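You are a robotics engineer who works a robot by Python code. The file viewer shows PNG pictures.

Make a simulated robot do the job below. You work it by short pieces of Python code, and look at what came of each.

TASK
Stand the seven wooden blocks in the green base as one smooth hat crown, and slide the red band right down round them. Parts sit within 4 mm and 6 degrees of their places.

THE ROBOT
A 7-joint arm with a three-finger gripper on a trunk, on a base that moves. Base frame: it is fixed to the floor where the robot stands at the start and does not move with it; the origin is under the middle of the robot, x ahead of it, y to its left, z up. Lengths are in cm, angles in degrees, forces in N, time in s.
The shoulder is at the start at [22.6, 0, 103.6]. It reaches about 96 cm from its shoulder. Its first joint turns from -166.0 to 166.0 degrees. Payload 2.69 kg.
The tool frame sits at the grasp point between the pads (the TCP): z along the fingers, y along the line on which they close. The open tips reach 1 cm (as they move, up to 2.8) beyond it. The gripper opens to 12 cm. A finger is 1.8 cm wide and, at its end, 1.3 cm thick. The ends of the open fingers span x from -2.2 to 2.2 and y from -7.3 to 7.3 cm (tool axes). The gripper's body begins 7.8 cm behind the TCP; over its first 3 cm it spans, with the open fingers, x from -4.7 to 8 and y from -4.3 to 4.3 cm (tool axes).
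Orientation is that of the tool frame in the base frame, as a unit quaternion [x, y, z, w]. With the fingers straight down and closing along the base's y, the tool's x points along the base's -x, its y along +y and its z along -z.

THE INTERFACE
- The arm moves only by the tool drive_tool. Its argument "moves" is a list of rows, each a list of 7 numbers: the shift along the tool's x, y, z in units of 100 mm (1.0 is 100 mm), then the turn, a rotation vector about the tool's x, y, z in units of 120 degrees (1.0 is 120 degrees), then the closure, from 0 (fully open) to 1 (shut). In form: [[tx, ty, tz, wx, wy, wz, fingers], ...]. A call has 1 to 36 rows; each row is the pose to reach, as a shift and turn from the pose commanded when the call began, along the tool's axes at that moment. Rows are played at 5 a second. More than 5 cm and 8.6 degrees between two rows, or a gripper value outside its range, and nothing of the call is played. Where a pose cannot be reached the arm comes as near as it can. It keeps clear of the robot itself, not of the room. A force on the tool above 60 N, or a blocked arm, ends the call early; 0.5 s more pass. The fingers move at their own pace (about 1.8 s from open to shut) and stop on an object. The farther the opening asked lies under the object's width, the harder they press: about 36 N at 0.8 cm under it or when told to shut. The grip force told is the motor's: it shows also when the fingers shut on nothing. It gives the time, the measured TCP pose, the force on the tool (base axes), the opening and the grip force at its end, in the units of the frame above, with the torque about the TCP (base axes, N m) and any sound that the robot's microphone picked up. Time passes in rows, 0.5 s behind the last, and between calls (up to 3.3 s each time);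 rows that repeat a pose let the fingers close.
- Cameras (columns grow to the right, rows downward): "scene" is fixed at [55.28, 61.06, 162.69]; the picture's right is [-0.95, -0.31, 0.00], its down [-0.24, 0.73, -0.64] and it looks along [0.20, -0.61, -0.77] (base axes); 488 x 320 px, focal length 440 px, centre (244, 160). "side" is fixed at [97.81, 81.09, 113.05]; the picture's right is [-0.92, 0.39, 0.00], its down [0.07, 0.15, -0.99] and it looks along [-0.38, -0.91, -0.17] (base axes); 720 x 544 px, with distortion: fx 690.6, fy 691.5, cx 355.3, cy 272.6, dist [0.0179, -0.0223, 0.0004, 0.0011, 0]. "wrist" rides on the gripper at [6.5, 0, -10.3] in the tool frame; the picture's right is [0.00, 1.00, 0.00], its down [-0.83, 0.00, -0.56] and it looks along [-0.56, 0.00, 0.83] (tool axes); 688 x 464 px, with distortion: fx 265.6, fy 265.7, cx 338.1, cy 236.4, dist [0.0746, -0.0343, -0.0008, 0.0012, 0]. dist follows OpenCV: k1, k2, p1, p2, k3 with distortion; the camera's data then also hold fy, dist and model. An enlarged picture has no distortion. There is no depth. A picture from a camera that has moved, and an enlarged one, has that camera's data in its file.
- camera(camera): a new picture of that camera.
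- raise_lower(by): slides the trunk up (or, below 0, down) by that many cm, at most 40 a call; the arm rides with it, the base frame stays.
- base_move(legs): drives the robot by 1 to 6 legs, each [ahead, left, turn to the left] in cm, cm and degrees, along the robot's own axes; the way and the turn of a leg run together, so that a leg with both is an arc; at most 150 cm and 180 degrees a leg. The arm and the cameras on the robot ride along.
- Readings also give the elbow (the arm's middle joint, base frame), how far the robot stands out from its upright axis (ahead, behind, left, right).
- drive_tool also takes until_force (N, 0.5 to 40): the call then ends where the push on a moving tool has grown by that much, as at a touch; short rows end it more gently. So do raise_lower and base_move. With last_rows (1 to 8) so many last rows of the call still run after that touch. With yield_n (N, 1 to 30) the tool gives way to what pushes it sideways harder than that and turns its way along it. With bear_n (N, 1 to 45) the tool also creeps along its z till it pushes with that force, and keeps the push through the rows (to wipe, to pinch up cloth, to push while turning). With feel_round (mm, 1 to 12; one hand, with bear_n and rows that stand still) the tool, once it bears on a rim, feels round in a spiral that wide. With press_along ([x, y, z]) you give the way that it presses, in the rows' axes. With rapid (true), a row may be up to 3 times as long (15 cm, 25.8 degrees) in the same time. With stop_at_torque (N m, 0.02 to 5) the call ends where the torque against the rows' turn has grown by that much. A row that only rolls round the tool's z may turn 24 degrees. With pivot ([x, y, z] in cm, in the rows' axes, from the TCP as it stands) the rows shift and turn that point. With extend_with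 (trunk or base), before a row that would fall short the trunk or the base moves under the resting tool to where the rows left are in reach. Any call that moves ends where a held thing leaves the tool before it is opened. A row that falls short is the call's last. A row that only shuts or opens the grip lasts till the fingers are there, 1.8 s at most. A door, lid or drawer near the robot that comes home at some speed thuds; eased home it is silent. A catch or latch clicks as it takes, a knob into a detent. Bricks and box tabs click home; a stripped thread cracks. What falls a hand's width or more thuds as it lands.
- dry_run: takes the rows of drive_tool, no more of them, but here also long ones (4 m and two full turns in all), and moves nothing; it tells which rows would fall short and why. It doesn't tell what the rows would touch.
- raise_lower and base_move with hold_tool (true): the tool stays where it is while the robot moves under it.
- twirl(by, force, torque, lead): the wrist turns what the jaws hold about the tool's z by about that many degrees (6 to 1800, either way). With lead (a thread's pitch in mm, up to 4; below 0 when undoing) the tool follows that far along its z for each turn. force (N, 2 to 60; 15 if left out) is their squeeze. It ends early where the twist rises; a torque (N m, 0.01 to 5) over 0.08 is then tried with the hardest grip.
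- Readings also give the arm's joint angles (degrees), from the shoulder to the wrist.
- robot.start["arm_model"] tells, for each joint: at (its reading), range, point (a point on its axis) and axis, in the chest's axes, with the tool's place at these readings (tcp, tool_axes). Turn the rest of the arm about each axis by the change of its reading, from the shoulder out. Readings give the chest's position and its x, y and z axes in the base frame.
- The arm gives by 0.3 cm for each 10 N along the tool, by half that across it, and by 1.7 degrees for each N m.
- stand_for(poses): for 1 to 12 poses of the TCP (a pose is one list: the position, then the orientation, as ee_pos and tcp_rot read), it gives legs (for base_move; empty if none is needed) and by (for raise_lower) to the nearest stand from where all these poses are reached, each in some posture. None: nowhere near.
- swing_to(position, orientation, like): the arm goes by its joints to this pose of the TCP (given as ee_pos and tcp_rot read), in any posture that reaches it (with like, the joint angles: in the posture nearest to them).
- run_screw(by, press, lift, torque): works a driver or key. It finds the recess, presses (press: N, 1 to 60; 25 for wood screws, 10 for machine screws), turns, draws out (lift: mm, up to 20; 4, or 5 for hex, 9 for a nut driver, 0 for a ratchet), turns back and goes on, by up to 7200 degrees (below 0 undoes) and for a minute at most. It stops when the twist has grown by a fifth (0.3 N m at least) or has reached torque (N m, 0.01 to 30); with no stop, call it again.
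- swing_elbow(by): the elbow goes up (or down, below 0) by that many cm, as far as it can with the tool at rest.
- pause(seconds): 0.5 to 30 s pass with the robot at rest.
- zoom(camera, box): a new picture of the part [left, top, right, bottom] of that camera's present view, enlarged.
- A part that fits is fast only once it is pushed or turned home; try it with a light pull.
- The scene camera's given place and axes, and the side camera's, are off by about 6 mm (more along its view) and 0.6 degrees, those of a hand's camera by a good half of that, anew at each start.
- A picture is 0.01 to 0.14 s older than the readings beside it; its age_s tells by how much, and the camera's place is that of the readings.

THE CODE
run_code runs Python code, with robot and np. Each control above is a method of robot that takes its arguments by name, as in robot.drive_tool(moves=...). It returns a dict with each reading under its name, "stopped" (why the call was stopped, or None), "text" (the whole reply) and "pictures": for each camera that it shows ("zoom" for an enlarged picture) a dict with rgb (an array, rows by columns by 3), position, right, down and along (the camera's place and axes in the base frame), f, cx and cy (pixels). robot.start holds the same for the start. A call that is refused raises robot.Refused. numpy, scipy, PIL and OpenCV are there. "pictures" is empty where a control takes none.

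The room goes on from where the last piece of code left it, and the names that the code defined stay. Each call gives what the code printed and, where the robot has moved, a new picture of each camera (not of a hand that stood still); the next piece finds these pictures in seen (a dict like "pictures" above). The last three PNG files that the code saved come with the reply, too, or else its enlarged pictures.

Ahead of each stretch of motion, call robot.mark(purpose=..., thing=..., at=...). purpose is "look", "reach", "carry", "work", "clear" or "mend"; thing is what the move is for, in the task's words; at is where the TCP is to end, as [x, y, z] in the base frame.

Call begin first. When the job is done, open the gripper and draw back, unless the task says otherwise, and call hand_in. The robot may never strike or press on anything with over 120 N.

Request:
begin()

```text
The code runs in /workdir/runs/start0.
time: 0.0
ee_pos: [41.87, 25.06, 108.96]
tcp_rot: [0.0, 1.0, 0.001, 0.0]
ft_force: [-0.2, -0.3, 0.2]
wrist_torque: [-0.03, -0.02, -0.02]
gripper_width: 12.01
gripper_force: 0.0
joint angles: [10.4, 106.2, -49.8, 118.7, -53.6, 114.2, -57.8]
elbow: [56.27, -3.57, 115.63]
trunk travel left (down, up): [-61.3, 0.0]
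robot x, y, heading: [0.02, -0.18, 0.1]
stands out: [64.0, 30.6, 33.2, 30.6]
chest position: [12.62, -0.13, 103.68]
chest axes: [[1.0, 0.0, 0.0], [0.0, 1.0, 0.0], [0.0, 0.0, 1.0]]
at 0 s; pictures: scene, wrist, side
```

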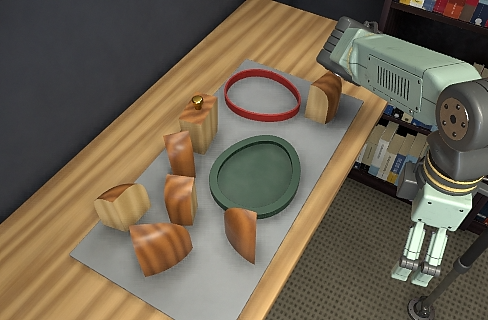

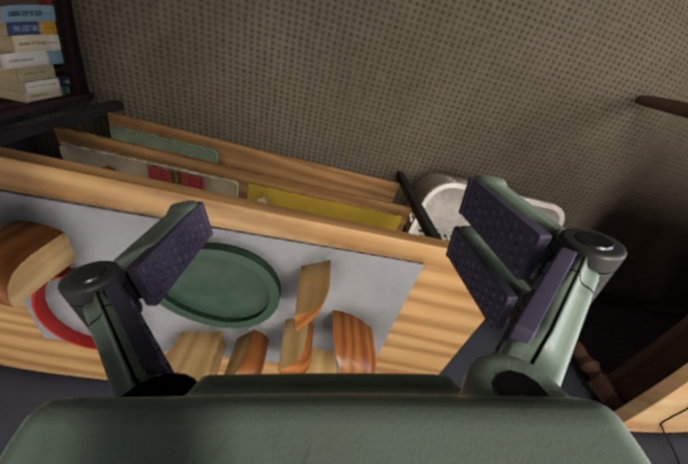

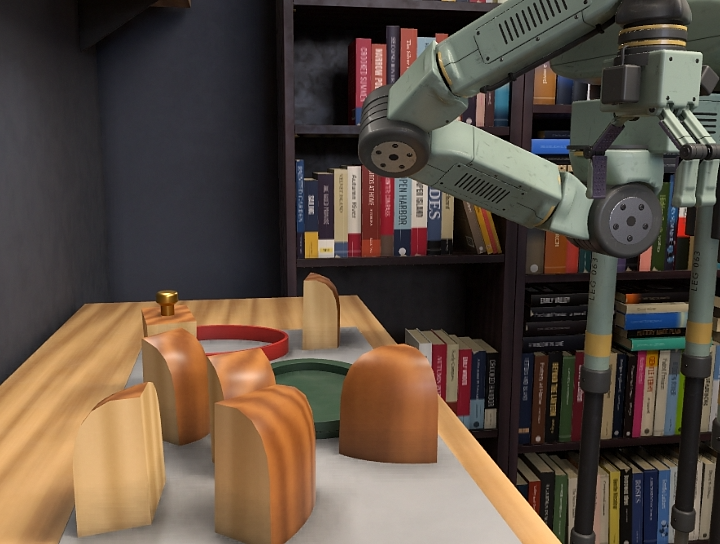

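```python
from PIL import Image
import cv2, pickle
print(robot.start.keys())
for k,v in robot.start['pictures'].items():
    print(k,{a:b for a,b in v.items() if a!='rgb'})
print(robot.start['arm_model'])
z1=robot.zoom(camera='scene',box=[60,40,380,300])
print(z1['text'])
print({a:b for a,b in z1['pictures']['zoom'].items() if a!='rgb'}, z1['pictures']['zoom']['rgb'].shape)
z2=robot.zoom(camera='side',box=[40,250,460,544])
```

```text
dict_keys(['stopped', 'text', 'time', 'ee_pos', 'tcp_rot', 'ft_force', 'wrist_torque', 'gripper_width', 'gripper_force', 'joint angles', 'elbow', 'trunk travel left (down, up)', 'robot x, y, heading', 'stands out', 'chest position', 'chest axes', 'pictures', 'arm_model'])
scene {'position': array([ 55.28,  61.06, 162.69]), 'right': array([-0.9495, -0.3137,  0.    ]), 'down': array([-0.2407,  0.7285, -0.6413]), 'along': array([ 0.2012, -0.609 , -0.7673]), 'f': 439.6, 'cx': 244.0, 'cy': 160.0, 'age_s': 0.082}
wrist {'position': array([ 35.42,  25.14, 119.11]), 'right': array([-6.5e-03,  1.0e+00,  7.0e-04]), 'down': array([0.8308, 0.0051, 0.5565]), 'along': array([ 0.5565,  0.0042, -0.8308]), 'f': 265.6, 'cx': 338.1, 'cy': 236.4, 'fy': 265.7, 'dist': array([ 0.0746, -0.0343, -0.0008,  0.0012,  0.    ]), 'model': 'radial', 'age_s': 0.042}
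side {'position': array([ 97.81,  81.09, 113.05]), 'right': array([-0.9215,  0.3884,  0.    ]), 'down': array([ 0.065 ,  0.1543, -0.9859]), 'along': array([-0.3829, -0.9085, -0.1674]), 'f': 690.6, 'cx': 355.3, 'cy': 272.6, 'fy': 691.5, 'dist': array([ 0.0179, -0.0223,  0.0004,  0.0011,  0.    ]), 'model': 'radial', 'age_s': 0.055}
{'at': [10.45, 106.19, -49.79, 118.67, -53.58, 114.18, -57.76], 'range': [[-164.0, 164.0], [-66.0, 124.0], [-147.0, 147.0], [2.0, 147.0], [-164.0, 164.0], [-115.0, 115.0], [-172.0, 172.0]], 'point': [[10.0, 0.0, 10.0], [10.0, 0.0, 0.0], [20.2, -1.88, 3.01], [43.86, -3.5, 12.22], [41.11, 6.17, 18.86], [29.2, 25.04, 28.91], [29.2, 25.05, 21.91]], 'axis': [[0.0, 0.0, -1.0], [-0.1813, -0.9834, 0.0], [0.9444, -0.1742, 0.2788], [-0.3265, -0.5963, 0.7334], [-0.4868, 0.7711, 0.4103], [-0.8458, -0.5336, -0.0007], [0.0002, 0.001, -1.0]], 'slides': [False, False, False, False, False, False, False], 'tcp': [29.2, 25.07, 5.37], 'tool_axes': [[-1.0, -0.0001, -0.0002], [-0.0001, 1.0, 0.001], [0.0002, 0.001, -1.0]]}
1.23 times; it has an f, cx and cy of its own
{'position': array([ 55.28,  61.06, 162.69]), 'right': array([-0.9495, -0.3137,  0.    ]), 'down': array([-0.2407,  0.7285, -0.6413]), 'along': array([ 0.2012, -0.609 , -0.7673]), 'f': 541.0, 'cx': 273.5, 'cy': 147.7, 'age_s': 0.082} (320, 488, 3)
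at 0 s; pictures: 002_zoom.png, 003_zoom.png
```

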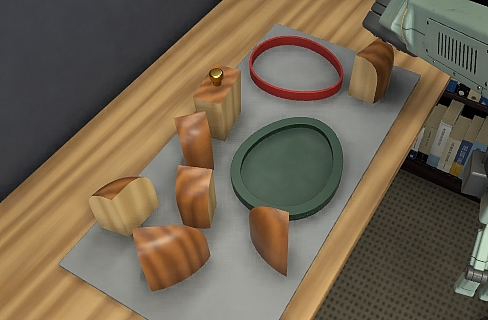

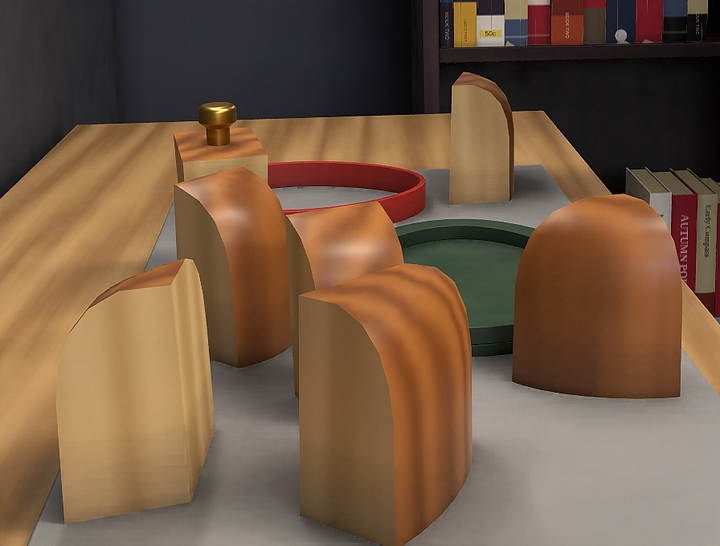

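```python
def mosaic(cam, box, k=5):
    W,H={'scene':(488,320),'side':(720,544),'wrist':(688,464)}[cam]
    tw,th=W/k,H/k
    l,t,r,b=box
    tiles=[]
    nx=int(np.ceil((r-l)/(tw*0.92))); ny=int(np.ceil((b-t)/(th*0.92)))
    for y in np.linspace(t,b-th,max(ny,1)):
        for x in np.linspace(l,r-tw,max(nx,1)):
            z=robot.zoom(camera=cam,box=[float(x),float(y),float(x+tw),float(y+th)])['pictures']['zoom']
            tiles.append(z)
    return tiles
t=mosaic('scene',[60,45,380,310],5)
for z in t[:5]: print({a:b for a,b in z.items() if a!='rgb'})
T_scene=t
```

```text
{'position': array([ 55.28,  61.06, 162.69]), 'right': array([-0.9495, -0.3137,  0.    ]), 'down': array([-0.2407,  0.7285, -0.6413]), 'along': array([ 0.2012, -0.609 , -0.7673]), 'f': 2198.0, 'cx': 920.0, 'cy': 575.0, 'age_s': 0.082}
{'position': array([ 55.28,  61.06, 162.69]), 'right': array([-0.9495, -0.3137,  0.    ]), 'down': array([-0.2407,  0.7285, -0.6413]), 'along': array([ 0.2012, -0.609 , -0.7673]), 'f': 2198.0, 'cx': 549.5, 'cy': 575.0, 'age_s': 0.082}
{'position': array([ 55.28,  61.06, 162.69]), 'right': array([-0.9495, -0.3137,  0.    ]), 'down': array([-0.2407,  0.7285, -0.6413]), 'along': array([ 0.2012, -0.609 , -0.7673]), 'f': 2198.0, 'cx': 178.5, 'cy': 575.0, 'age_s': 0.082}
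{'position': array([ 55.28,  61.06, 162.69]), 'right': array([-0.9495, -0.3137,  0.    ]), 'down': array([-0.2407,  0.7285, -0.6413]), 'along': array([ 0.2012, -0.609 , -0.7673]), 'f': 2198.0, 'cx': -192.0, 'cy': 575.0, 'age_s': 0.082}
{'position': array([ 55.28,  61.06, 162.69]), 'right': array([-0.9495, -0.3137,  0.    ]), 'down': array([-0.2407,  0.7285, -0.6413]), 'along': array([ 0.2012, -0.609 , -0.7673]), 'f': 2198.0, 'cx': 920.0, 'cy': 324.0, 'age_s': 0.082}
at 0 s; pictures: 021_zoom.png, 022_zoom.png, 023_zoom.png
```

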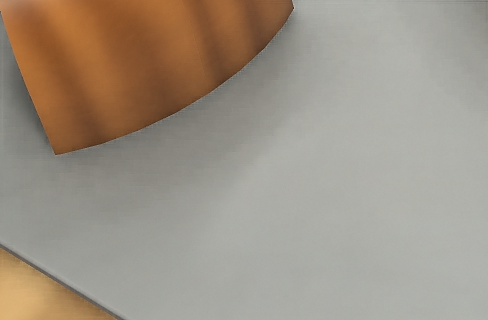

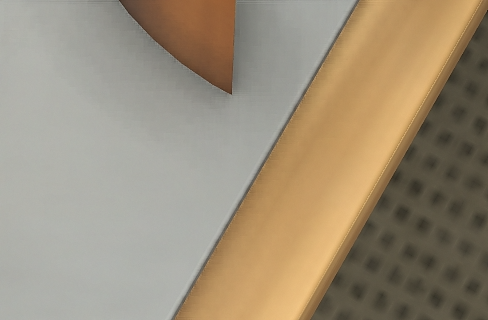

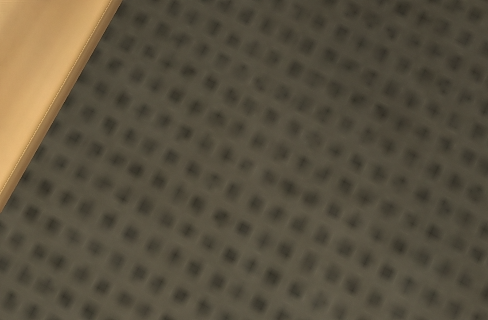

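```python
def stitch(tiles):
    cx=np.ceil(max(z['cx'] for z in tiles)); cy=np.ceil(max(z['cy'] for z in tiles))
    h,w=tiles[0]['rgb'].shape[:2]
    W=int(max(cx-z['cx'] for z in tiles)+w); H=int(max(cy-z['cy'] for z in tiles)+h)
    acc=np.zeros((H,W,3)); ws=np.zeros((H,W))
    wy=np.minimum(np.arange(h),np.arange(h)[::-1]).clip(0,20); wx=np.minimum(np.arange(w),np.arange(w)[::-1]).clip(0,20)
    wt=np.outer(wy,wx).astype(np.float32)
    for z in tiles:
        M=np.float32([[1,0,cx-z['cx']],[0,1,cy-z['cy']]])
        ww=cv2.warpAffine(wt,M,(W,H))
        acc+=cv2.warpAffine(z['rgb'].astype(np.float32),M,(W,H),borderMode=cv2.BORDER_REPLICATE)*ww[...,None]; ws+=ww
    out=dict(tiles[0]); out['rgb']=(acc/np.maximum(ws,1e-6)[...,None]).clip(0,255).astype(np.uint8); out['cx']=cx; out['cy']=cy
    return out
S0=stitch(T_scene)
D0=stitch(mosaic('side',[40,255,480,544],4))
print(S0['rgb'].shape,S0['cx'],S0['cy'],S0['f'],D0['rgb'].shape,D0['cx'],D0['cy'],D0['f'],D0.keys())
Image.fromarray(S0['rgb']).save('S0.png'); Image.fromarray(D0['rgb']).save('D0.png')
```

```text
(1325, 1600, 3) 920.0 575.0 2198.0 (1156, 1760, 3) 1262.0 72.0 2768.1 dict_keys(['position', 'right', 'down', 'along', 'f', 'cx', 'cy', 'age_s', 'rgb'])
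at 0 s; pictures: S0.png, D0.png
```

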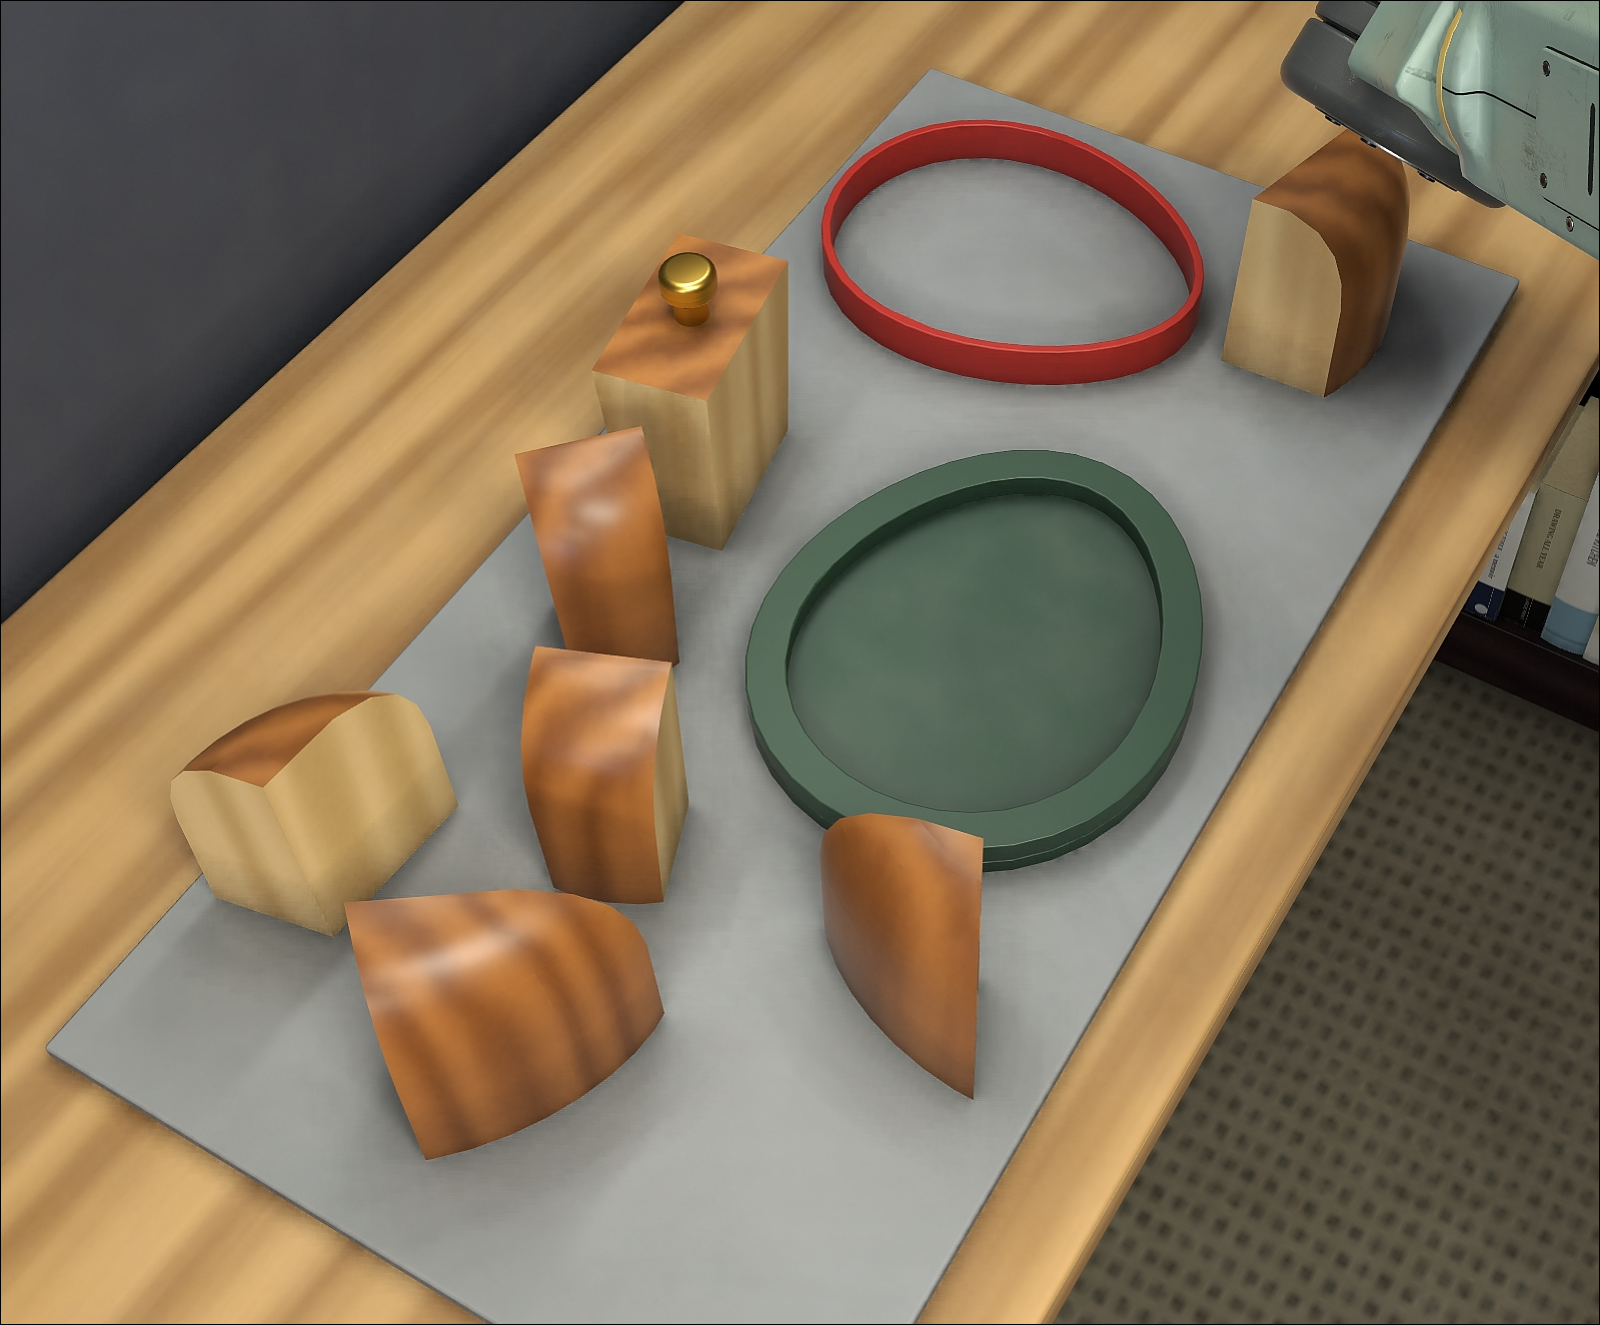

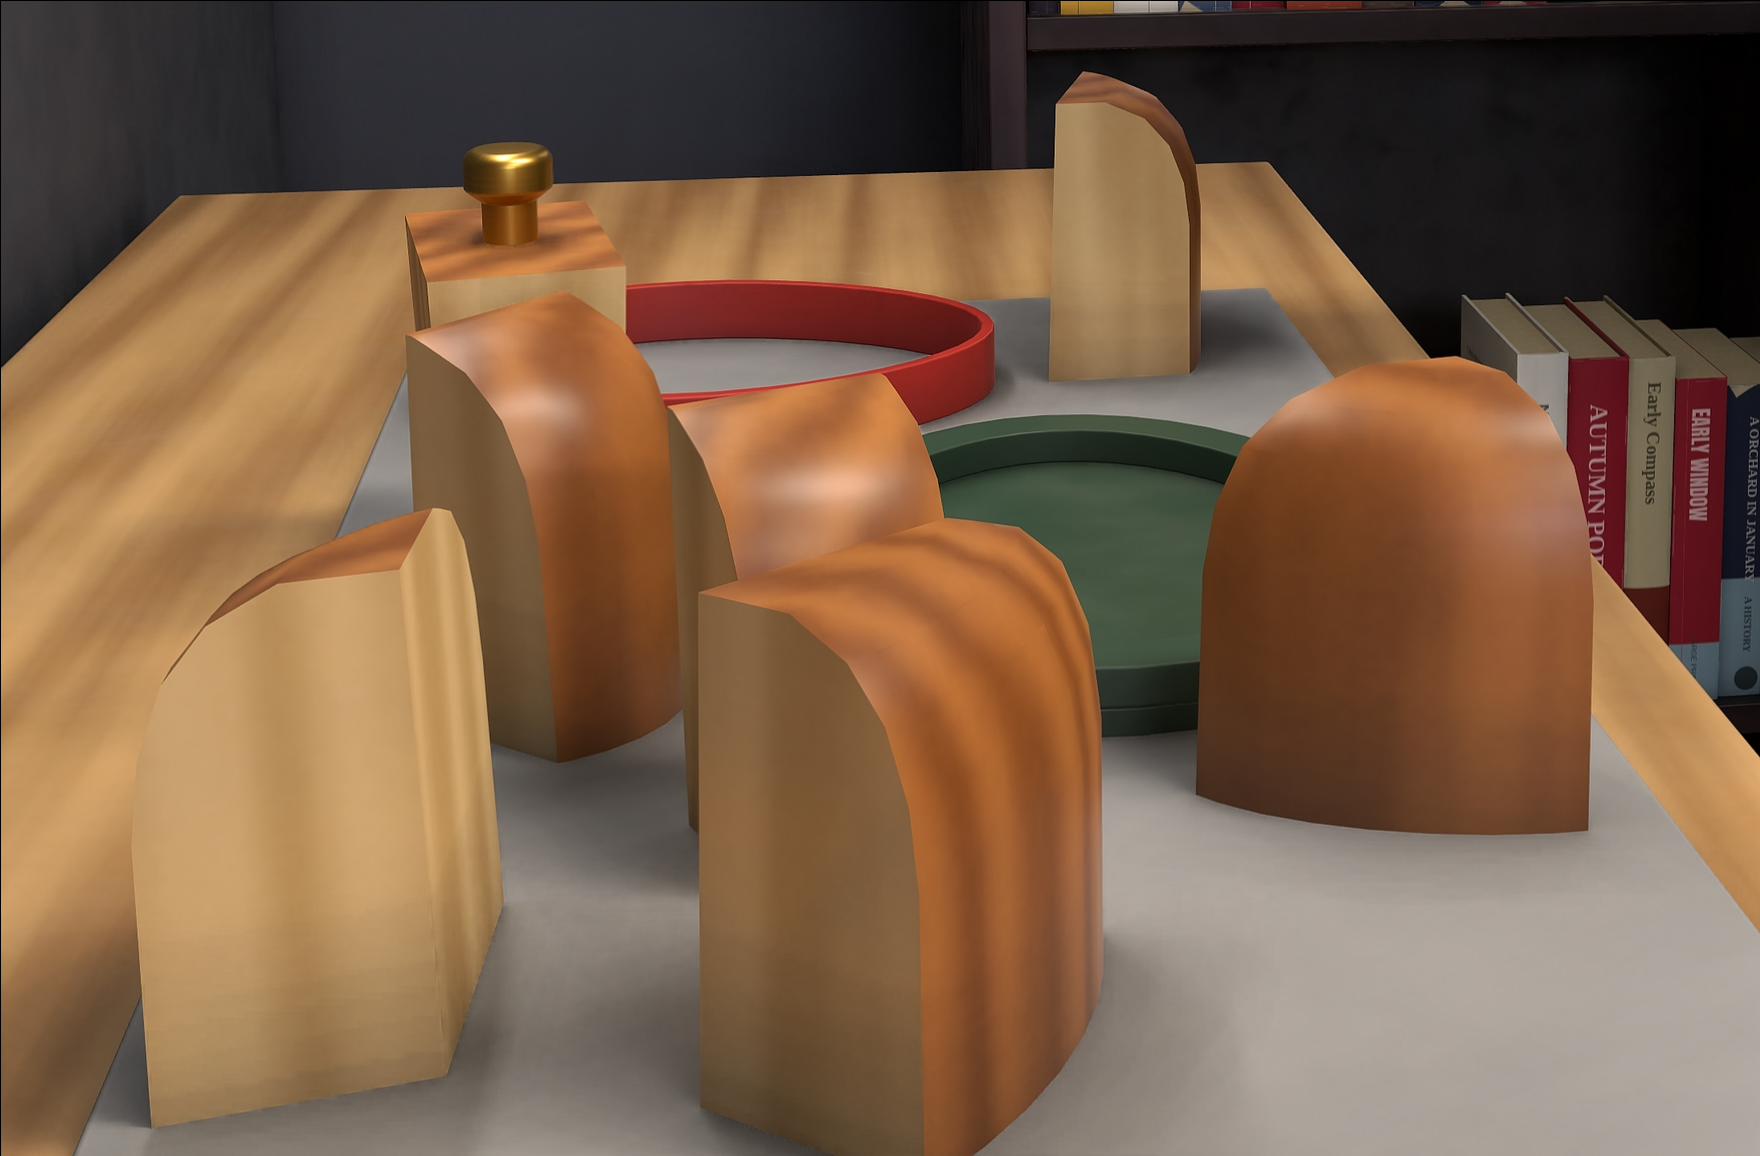

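```python
tw=mosaic('wrist',[0,170,440,400],4)
for z in tw: print({a:b for a,b in z.items() if a!='rgb'})
W0=stitch(tw)
Image.fromarray(W0['rgb']).save('W0.png'); print(W0['cx'],W0['cy'],W0['f'])
```

```text
{'position': array([ 35.42,  25.14, 119.11]), 'right': array([-6.5e-03,  1.0e+00,  7.0e-04]), 'down': array([0.8308, 0.0051, 0.5565]), 'along': array([ 0.5565,  0.0042, -0.8308]), 'f': 1075.8, 'cx': 1338.9, 'cy': 261.9, 'age_s': 0.042}
{'position': array([ 35.42,  25.14, 119.11]), 'right': array([-6.5e-03,  1.0e+00,  7.0e-04]), 'down': array([0.8308, 0.0051, 0.5565]), 'along': array([ 0.5565,  0.0042, -0.8308]), 'f': 1054.6, 'cx': 801.4, 'cy': 262.0, 'age_s': 0.042}
{'position': array([ 35.42,  25.14, 119.11]), 'right': array([-6.5e-03,  1.0e+00,  7.0e-04]), 'down': array([0.8308, 0.0051, 0.5565]), 'along': array([ 0.5565,  0.0042, -0.8308]), 'f': 1054.6, 'cx': 282.6, 'cy': 262.0, 'age_s': 0.042}
{'position': array([ 35.42,  25.14, 119.11]), 'right': array([-6.5e-03,  1.0e+00,  7.0e-04]), 'down': array([0.8308, 0.0051, 0.5565]), 'along': array([ 0.5565,  0.0042, -0.8308]), 'f': 1072.8, 'cx': 1338.9, 'cy': 36.6, 'age_s': 0.042}
{'position': array([ 35.42,  25.14, 119.11]), 'right': array([-6.5e-03,  1.0e+00,  7.0e-04]), 'down': array([0.8308, 0.0051, 0.5565]), 'along': array([ 0.5565,  0.0042, -0.8308]), 'f': 1060.3, 'cx': 803.6, 'cy': 37.4, 'age_s': 0.042}
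{'position': array([ 35.42,  25.14, 119.11]), 'right': array([-6.5e-03,  1.0e+00,  7.0e-04]), 'down': array([0.8308, 0.0051, 0.5565]), 'along': array([ 0.5565,  0.0042, -0.8308]), 'f': 1060.3, 'cx': 282.3, 'cy': 37.4, 'age_s': 0.042}
{'position': array([ 35.42,  25.14, 119.11]), 'right': array([-6.5e-03,  1.0e+00,  7.0e-04]), 'down': array([0.8308, 0.0051, 0.5565]), 'along': array([ 0.5565,  0.0042, -0.8308]), 'f': 1047.1, 'cx': 1322.5, 'cy': -181.6, 'age_s': 0.042}
{'position': array([ 35.42,  25.14, 119.11]), 'right': array([-6.5e-03,  1.0e+00,  7.0e-04]), 'down': array([0.8308, 0.0051, 0.5565]), 'along': array([ 0.5565,  0.0042, -0.8308]), 'f': 1069.9, 'cx': 806.9, 'cy': -186.6, 'age_s': 0.042}
{'position': array([ 35.42,  25.14, 119.11]), 'right': array([-6.5e-03,  1.0e+00,  7.0e-04]), 'down': array([0.8308, 0.0051, 0.5565]), 'along': array([ 0.5565,  0.0042, -0.8308]), 'f': 1072.5, 'cx': 281.5, 'cy': -189.1, 'age_s': 0.042}
1339.0 262.0 1075.8
at 0 s; pictures: W0.png
```

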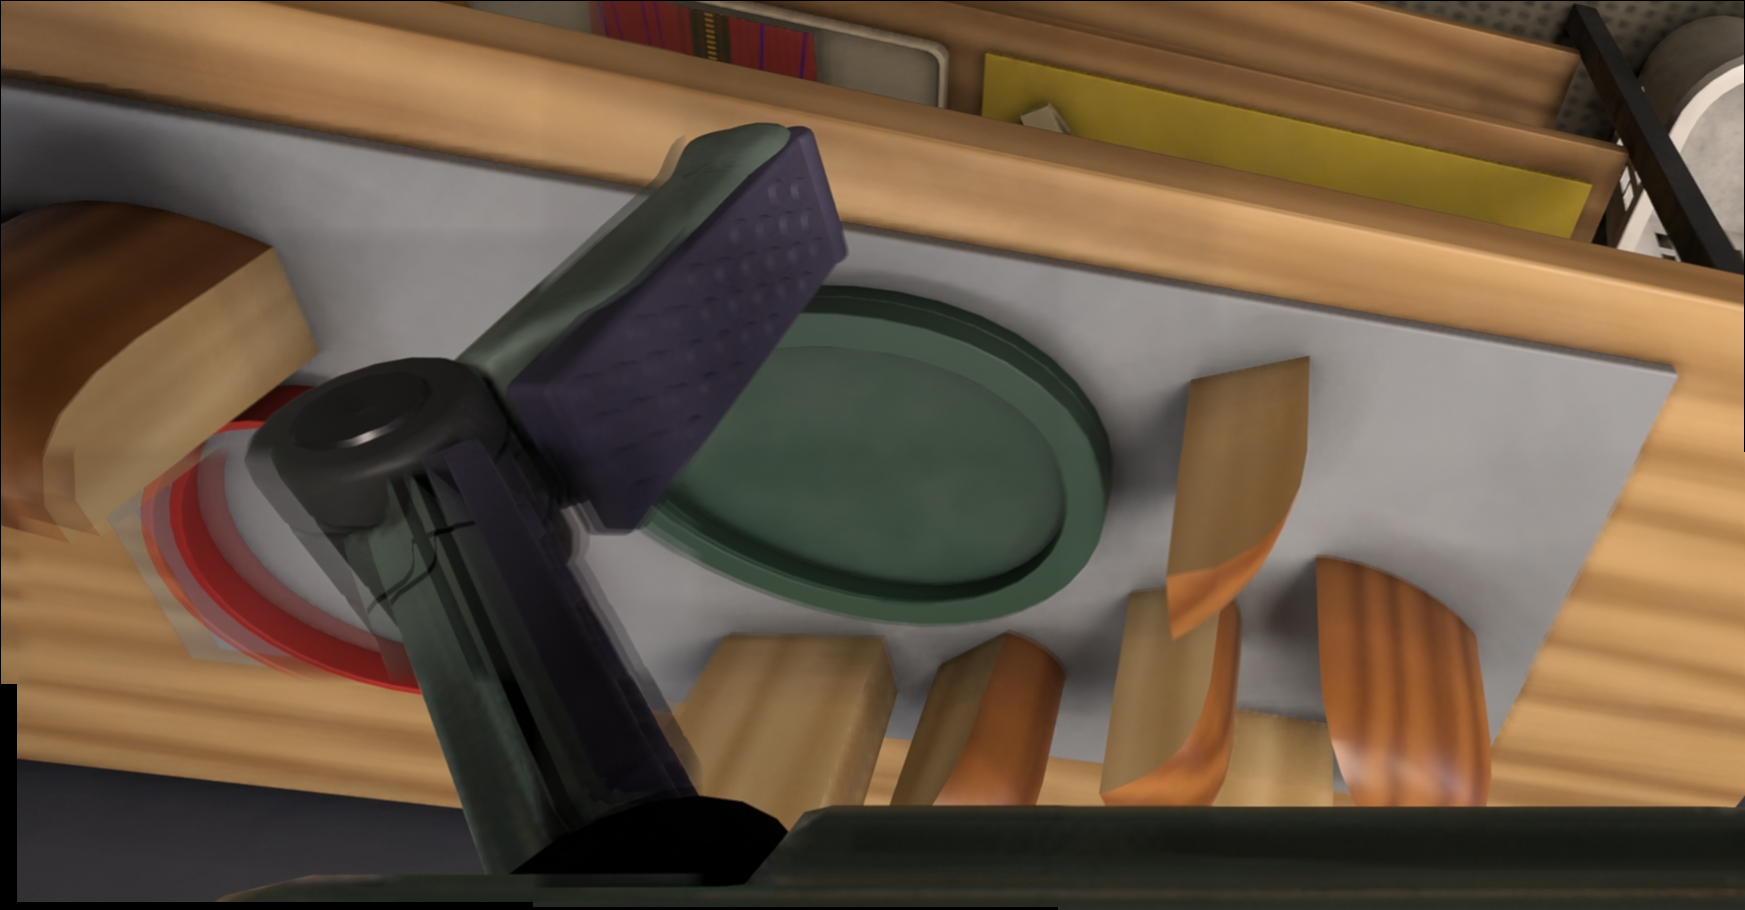

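```python
def stitch(tiles,F=None):
    F=F or tiles[0]['f']
    h,w=tiles[0]['rgb'].shape[:2]
    cx=np.ceil(max(z['cx']*F/z['f'] for z in tiles)); cy=np.ceil(max(z['cy']*F/z['f'] for z in tiles))
    W=int(max(cx+(w-z['cx'])*F/z['f'] for z in tiles)); H=int(max(cy+(h-z['cy'])*F/z['f'] for z in tiles))
    acc=np.zeros((H,W,3),np.float32); ws=np.zeros((H,W),np.float32)
    wy=np.minimum(np.arange(h),np.arange(h)[::-1]).clip(0,20); wx=np.minimum(np.arange(w),np.arange(w)[::-1]).clip(0,20)
    wt=np.outer(wy,wx).astype(np.float32)
    for z in tiles:
        s=F/z['f']
        M=np.float32([[s,0,cx-0.5-s*(z['cx']-0.5)],[0,s,cy-0.5-s*(z['cy']-0.5)]])
        ww=cv2.warpAffine(wt,M,(W,H))
        acc+=cv2.warpAffine(z['rgb'].astype(np.float32),M,(W,H),borderMode=cv2.BORDER_REPLICATE)*ww[...,None]; ws+=ww
    out=dict(tiles[0]); out['rgb']=(acc/np.maximum(ws,1e-6)[...,None]).clip(0,255).astype(np.uint8); out['cx']=cx; out['cy']=cy; out['f']=F
    return out
W0=stitch(tw,1060)
Image.fromarray(W0['rgb']).save('W0.png'); print(W0['cx'],W0['cy'],W0['f'])
def ray(c,uv):
    d=c['along']+c['right']*(uv[0]-c['cx'])/c['f']+c['down']*(uv[1]-c['cy'])/c['f']
    return d/np.linalg.norm(d)
def tri(obs):
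    A=np.zeros((3,3));b=np.zeros(3)
    for c,uv in obs:
        d=ray(c,uv);M=np.eye(3)-np.outer(d,d);A+=M;b+=M@c['position']
    p=np.linalg.solve(A,b)
    e=[np.linalg.norm(np.cross(p-c['position'],ray(c,uv))) for c,uv in obs]
    return p,np.array(e)
def onz(c,uv,z):
    d=ray(c,uv);return c['position']+d*(z-c['position'][2])/d[2]
def proj(c,P):
    P=np.asarray(P,float)-c['position']
    z=P@c['along']
    return np.stack([c['cx']+c['f']*(P@c['right'])/z,c['cy']+c['f']*(P@c['down'])/z],-1)
np.set_printoptions(precision=2,suppress=True,linewidth=160)
for n,s,d in [('matFR',(1518,283),(1267,289)),('A_b1',(1222,359),(1049,381)),('A_b2',(1324,397),(1190,374)),('A_t',(1254,199),(1057,103)),
 ('K1',(593,370),(429,282)),('K2',(707,400),(626,265)),('K3',(788,261),(585,201)),('K4',(682,235),(405,216)),
 ('E_b',(333,936),(446,1075)),('E_b2',(216,897),(152,1128)),('E_b3',(458,803),(503,905)),('E_t',(263,787),(400,570)),
 ('F_t',(345,903),(699,594)),('G_b',(974,1099),(1588,830))]:
    print(n,*tri([(S0,s),(D0,d)]))
```

```text
1339.0 264.0 1060
matFR [ 51.65 -30.02  83.3 ] [0.97 0.97]
A_b1 [ 65.21 -19.78  83.22] [0.87 0.87]
A_b2 [ 59.7  -18.72  83.19] [0.91 0.91]
A_t [ 64.81 -19.32  94.38] [0.79 0.79]
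K1 [90.17  0.27 94.05] [0.48 0.48]
K2 [84.64  0.52 94.11] [0.53 0.53]
K3 [84.34 -8.84 94.17] [0.59 0.59]
K4 [89.85 -9.26 94.  ] [0.48 0.48]
E_b [93.   24.04 82.43] [0.46 0.46]
E_b2 [98.74 23.77 82.33] [0.37 0.37]
E_b3 [90.87 16.44 82.47] [0.56 0.56]
E_t [93.31 24.25 93.72] [0.35 0.35]
F_t [87.96 27.85 93.68] [0.39 0.39]
G_b [65.18 23.16 82.72] [0.77 0.77]
at 0 s; pictures: W0.png
```

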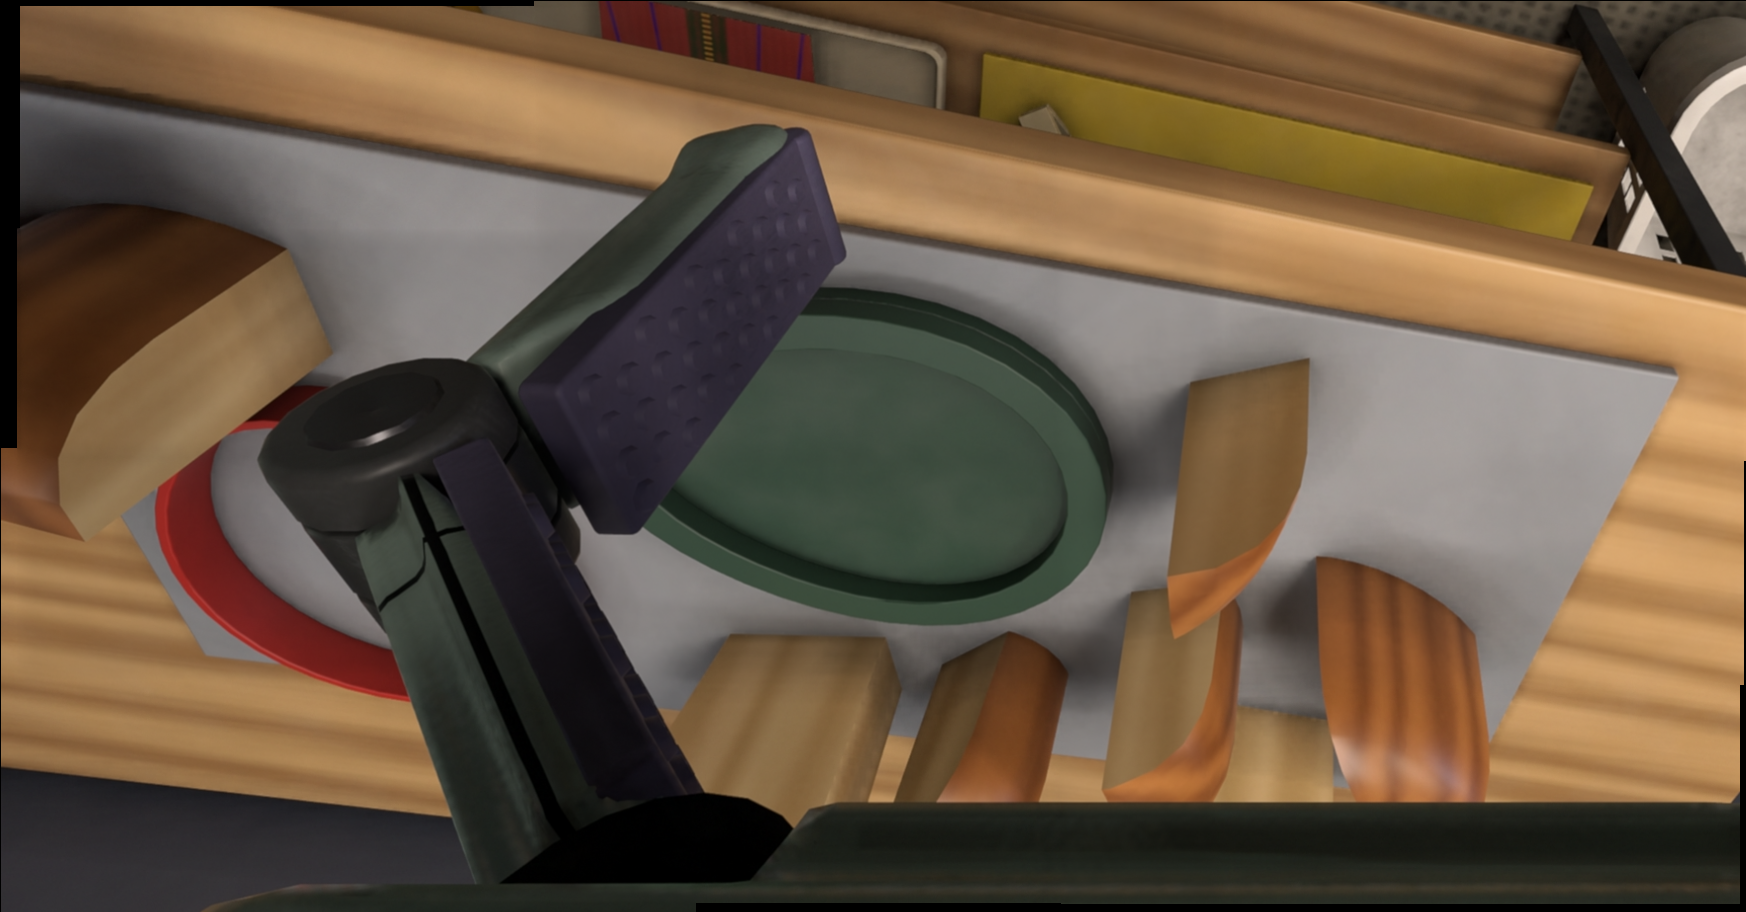

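```python
V={'S0':S0,'D0':D0,'W0':W0}
OBS={
'mat_nr':{'S0':(1518,283),'D0':(1267,289)},
'mat_fr':{'S0':(931,69),'W0':(207,655)},
'Abc':{'S0':(1222,359),'D0':(1049,381),'W0':(332,351)},
'Abo':{'S0':(1324,397),'D0':(1190,374),'W0':(288,249)},
'Atc':{'S0':(1254,199),'D0':(1057,103),'W0':(84,540)},
'Kt1':{'S0':(593,370),'D0':(429,282)},'Kt2':{'S0':(707,400),'D0':(626,265)},'Kt3':{'S0':(788,261),'D0':(585,201)},'Kt4':{'S0':(682,235),'D0':(405,216)},
'Kb2':{'S0':(722,549),'W0':(885,637)},'Kb3':{'S0':(788,432),'W0':(731,634)},'Kb1':{'W0':(901,688)},
'Bt1':{'S0':(515,455),'D0':(406,335)},'Bt2':{'S0':(641,427),'D0':(568,292)},
'Bbo1':{'D0':(558,762),'W0':(1067,674)},'Bbo2':{'S0':(679,662),'W0':(1009,632)},'Bb2':{'W0':(942,664)},
'Ct1':{'S0':(535,647),'D0':(668,407)},'Ct2':{'S0':(671,662),'D0':(884,374),'W0':(1103,790)},
'Cbo2':{'S0':(663,901)},'Cb2':{'S0':(689,805),'W0':(1131,592)},'Cbo1':{'S0':(554,887)},'Cb1':{'D0':(690,828)},
'Gtc':{'S0':(983,838),'W0':(1168,577)},'Gbo':{'S0':(974,1099),'D0':(1588,830),'W0':(1310,358)},'Gbc':{'W0':(1191,382)},'Gbt':{'D0':(1197,794),'S0':(828,940)},
'Ftc':{'S0':(345,903),'D0':(699,594)},'Fbo':{'S0':(427,1160),'W0':(1475,634)},'Fbt':{'S0':(664,1013),'W0':(1316,557)},'Fbc':{'D0':(701,1107)},
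'Ebc':{'S0':(333,936),'D0':(446,1075)},'Ebo':{'S0':(216,897),'D0':(152,1128)},'Ebt':{'S0':(458,803),'D0':(503,905)},'Etc':{'S0':(263,787),'D0':(400,570)},
}
def sheet(items,fn,r=16,k=6,cols=8):
    tl=[]
    for n,v,uv in items:
        im=V[v]['rgb']
        M=np.float32([[k,0,k*(r-uv[0]+0.5)-0.5],[0,k,k*(r-uv[1]+0.5)-0.5]])
        c=cv2.warpAffine(im,M,(2*r*k,2*r*k),flags=cv2.INTER_CUBIC)
        c=c.astype(np.float32); lo,hi=np.percentile(c,0.5),np.percentile(c,99.5); c=((c-lo)/(hi-lo+1)*230+15).clip(0,255).astype(np.uint8)
        m=r*k
        for j in range(-3,4):
            cv2.circle(c,(m+j*5*k,m),1,(0,255,255),-1);cv2.circle(c,(m,m+j*5*k),1,(0,255,255),-1)
        cv2.circle(c,(m,m),2,(0,0,255),-1)
        cv2.putText(c,f'{n} {v}',(2,12),0,0.45,(255,255,255),1)
        c[-1]=0;c[:,-1]=0
        tl.append(c)
    while len(tl)%cols: tl.append(np.zeros_like(tl[0]))
    Image.fromarray(np.vstack([np.hstack(tl[i:i+cols]) for i in range(0,len(tl),cols)])).save(fn)
it=[(n,v,uv) for n,o in OBS.items() for v,uv in o.items()]
sheet(it[:40],'sh1.png');sheet(it[40:],'sh2.png')
```

```text
at 0 s; pictures: sh1.png, sh2.png
```

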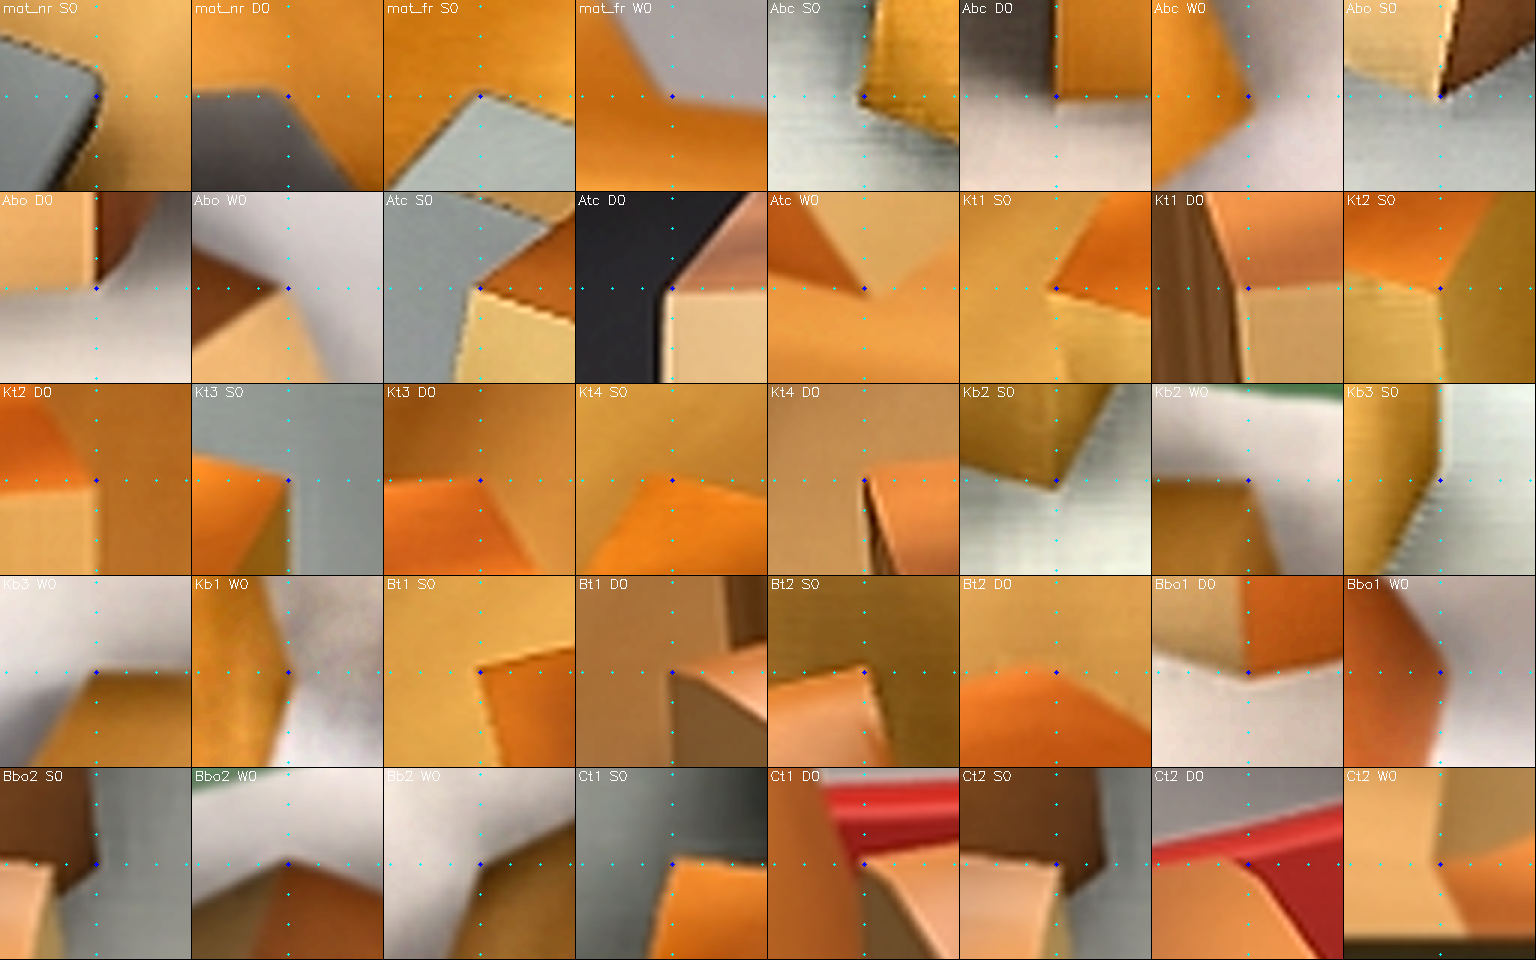

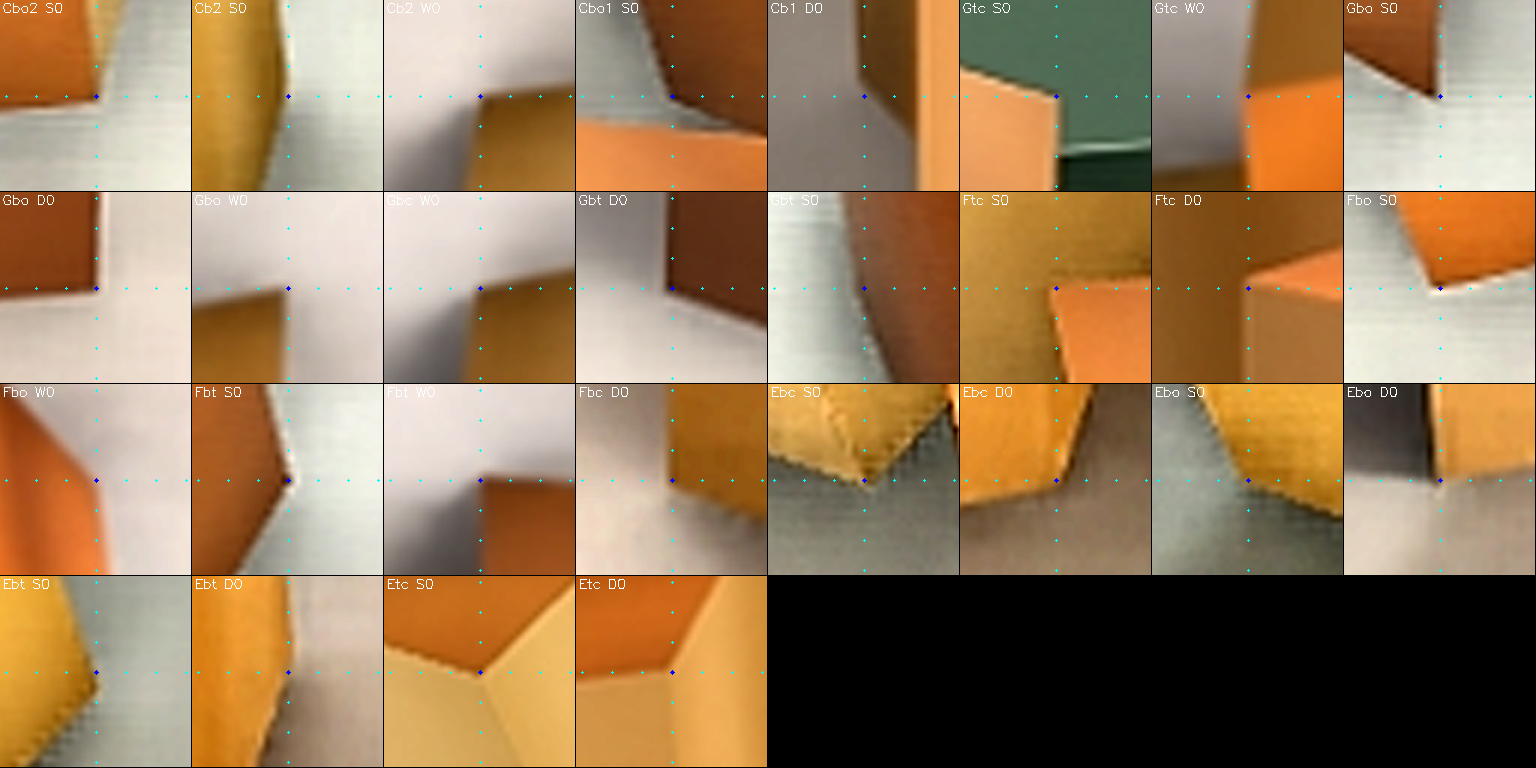

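```python
from scipy.optimize import least_squares
from scipy.spatial.transform import Rotation as Rot
OBS['mat_nr']={'S0':(1519,280),'D0':(1265,288)}
OBS['Abc']['W0']=(333,354);OBS['Atc']['W0']=(85,542);OBS['Kt4']['S0']=(679,234);OBS['Kb3']['S0']=(788,430);OBS['Kb2']['S0']=(722,550.5);OBS['Ebt']={'S0':(458.5,805),'D0':(503.5,904)}
OBS['Ct2']['D0']=(881,373);OBS['Cb1']['D0']=(689,825);OBS['Gbt']={'D0':(1196,794)}
def camR(c):
    R=np.stack([c['right'],c['down'],c['along']],1); u,s,vt=np.linalg.svd(R); return u@vt
CAL={'S':np.zeros(6),'D':np.zeros(6),'W':np.zeros(6)}
def corr(c,x):
    R=camR(c); R2=R@Rot.from_rotvec(np.radians(x[3:])).as_matrix()
    o=dict(c); o['position']=c['position']+R@x[:3]; o['right'],o['down'],o['along']=R2.T; return o
def C(v): return corr(V[v],CAL[v[0]]+PV.get(v,0))
PV={}
def isfloor(n): return n.startswith('mat') or (n[1]=='b' and n[0] in 'ABCEFGK')
EXTRA=[]
def BA(verbose=True):
    global PT,ZM
    names=[n for n in OBS if len(OBS[n])>1 or isfloor(n)]
    wv=[v for v in V if v[0]=='W' and any(v in o for o in OBS.values())]
    P0=[tri([(C(v),uv) for v,uv in OBS[n].items()])[0] if len(OBS[n])>1 else onz(C(list(OBS[n])[0]),list(OBS[n].values())[0],83) for n in names]
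    x0=np.r_[CAL['S'],CAL['D'],CAL['W'],83,np.zeros(6*len(wv)),np.ravel(P0)]
    o=19+6*len(wv)
    def res(x,lab=None):
        cal={'S':x[:6],'D':x[6:12],'W':x[12:18]}; zm=x[18]; P=dict(zip(names,x[o:].reshape(-1,3)))
        pv=dict(zip(wv,x[19:o].reshape(-1,6)))
        used=set(v for n in names for v in OBS[n])
        cs={v:corr(V[v],cal[v[0]]+pv.get(v,0)) for v in used}
        r=[cal['S']/[.4,.4,.7,.4,.4,.4],cal['D']/[.4,.4,.7,.4,.4,.4],cal['W']/[.22,.22,.35,.22,.22,.22]]
        for v in wv: r.append(pv[v]/[.03,.03,.03,.06,.06,.06])
        for n in names:
            for v,uv in OBS[n].items():
                e=proj(cs[v],P[n])-np.array(uv)-0.5; r.append(e/1.0)
                if lab is not None: lab.append((n,v,e))
            if isfloor(n): r.append([(P[n][2]-zm)/0.02])
        for f in EXTRA: r.append(np.atleast_1d(f(P,zm,cs)))
        return np.concatenate(r)
    s=least_squares(res,x0,loss='soft_l1',f_scale=2)
    x=s.x; CAL.update({'S':x[:6],'D':x[6:12],'W':x[12:18]}); ZM=x[18]; PT=dict(zip(names,x[o:].reshape(-1,3))); PV.update(dict(zip(wv,x[19:o].reshape(-1,6))))
    lab=[];res(x,lab)
    sd=np.sqrt(np.diag(np.linalg.pinv(s.jac.T@s.jac)))
    print(CAL,'ZM',ZM,'sd',sd[:19],'pt sd',sd[o+6:o+9],'cost',s.cost)
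    print('PV',PV)
    print('rms',np.sqrt(np.mean([e@e/2 for _,_,e in lab])),[(n,v,e) for n,v,e in lab if np.linalg.norm(e)>2])
    if verbose:
        for n in names: print(n,PT[n])
BA()
```

```text
{'S': array([ 0.06,  0.37, -0.62, -0.62,  0.  ,  0.47]), 'D': array([-0.04,  0.2 ,  0.49, -0.09, -0.25, -0.08]), 'W': array([-0.07,  0.1 , -0.11, -0.24,  0.14,  0.11])} ZM 82.56852860855183 sd [0.26 0.26 0.46 0.18 0.15 0.15 0.29 0.27 0.51 0.06 0.19 0.1  0.21 0.21 0.27 0.12 0.17 0.15 0.34] pt sd [0.32 0.52 0.34] cost 13.541832074094593
PV {'W0': array([-0.  ,  0.  , -0.  , -0.02,  0.01,  0.01])}
rms 0.37128965329067015 []
mat_nr [ 51.61 -29.53  82.56]
mat_fr [ 86.65 -37.06  82.57]
Abc [ 65.21 -18.96  82.58]
Abo [ 59.7  -17.92  82.57]
Atc [ 64.77 -18.79  93.63]
Kt1 [90.12  1.13 93.61]
Kt2 [84.63  1.34 93.65]
Kt3 [84.31 -8.08 93.61]
Kt4 [89.85 -8.36 93.53]
Kb2 [85.04  0.73 82.57]
Kb3 [84.75 -7.59 82.57]
Kb1 [89.63  0.56 82.57]
Bt1 [91.31  6.8  93.61]
Bt2 [86.68  3.75 93.63]
Bbo1 [88.36 10.19 82.57]
Bbo2 [84.53  7.56 82.57]
Bb2 [87.41  3.35 82.57]
Ct1 [86.19 16.04 93.62]
Ct2 [80.72 15.12 93.63]
Cbo2 [80.45 19.48 82.57]
Cb2 [81.21 14.61 82.57]
Cbo1 [85.11 20.25 82.57]
Cb1 [85.92 15.27 82.57]
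Gtc [66.66 19.14 93.57]
Gbo [65.34 24.12 82.57]
Gbc [66.74 18.76 82.57]
Gbt [73.58 18.43 82.57]
Ftc [87.99 28.85 93.57]
Fbo [84.8  33.03 82.56]
Fbt [78.44 24.34 82.57]
Fbc [88.26 28.47 82.57]
Ebc [92.9  25.24 82.58]
Ebo [98.55 25.05 82.57]
Ebt [90.76 17.77 82.56]
Etc [93.26 25.27 93.6 ]
at 0 s; pictures: none, as the robot has not moved
```

```python
def crop(v,box,k=2,fn='c.png',gain=1,pts=None,step=50,lines=None):
    l,t,r,b=box; im=V[v]['rgb'][t:b,l:r]
    im=cv2.resize(im,None,fx=k,fy=k,interpolation=cv2.INTER_CUBIC); im=(im.astype(float)*gain).clip(0,255).astype(np.uint8)
    for x in range((l//step+1)*step,r,step):
        cv2.line(im,(int((x-l+.5)*k),0),(int((x-l+.5)*k),8),(255,255,0),1);cv2.putText(im,str(x),(int((x-l)*k)-14,20),0,0.4,(255,255,0),1)
    for y in range((t//step+1)*step,b,step):
        cv2.line(im,(0,int((y-t+.5)*k)),(8,int((y-t+.5)*k)),(255,255,0),1);cv2.putText(im,str(y),(10,int((y-t)*k)+4),0,0.4,(255,255,0),1)
    if pts is not None:
        for p in proj(C(v),pts): cv2.circle(im,(int(((p[0]-l)*k-.5)*16),int(((p[1]-t)*k-.5)*16)),24,(0,255,255),-1,cv2.LINE_AA,4)
    for L in (lines or []):
        p=((proj(C(v),L)-[l,t])*k-.5)*16
        cv2.polylines(im,[p.astype(np.int32)],False,(0,255,255),1,cv2.LINE_AA,4)
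    Image.fromarray(im).save(fn)
crop('S0',(730,430,1220,890),3,'c1.png',1.6)
crop('S0',(800,100,1220,400),3,'c2.png',1.2)
crop('W0',(620,270,1140,640),3,'c3.png',1.8)
```

```text
at 0 s; pictures: c1.png, c2.png, c3.png
```

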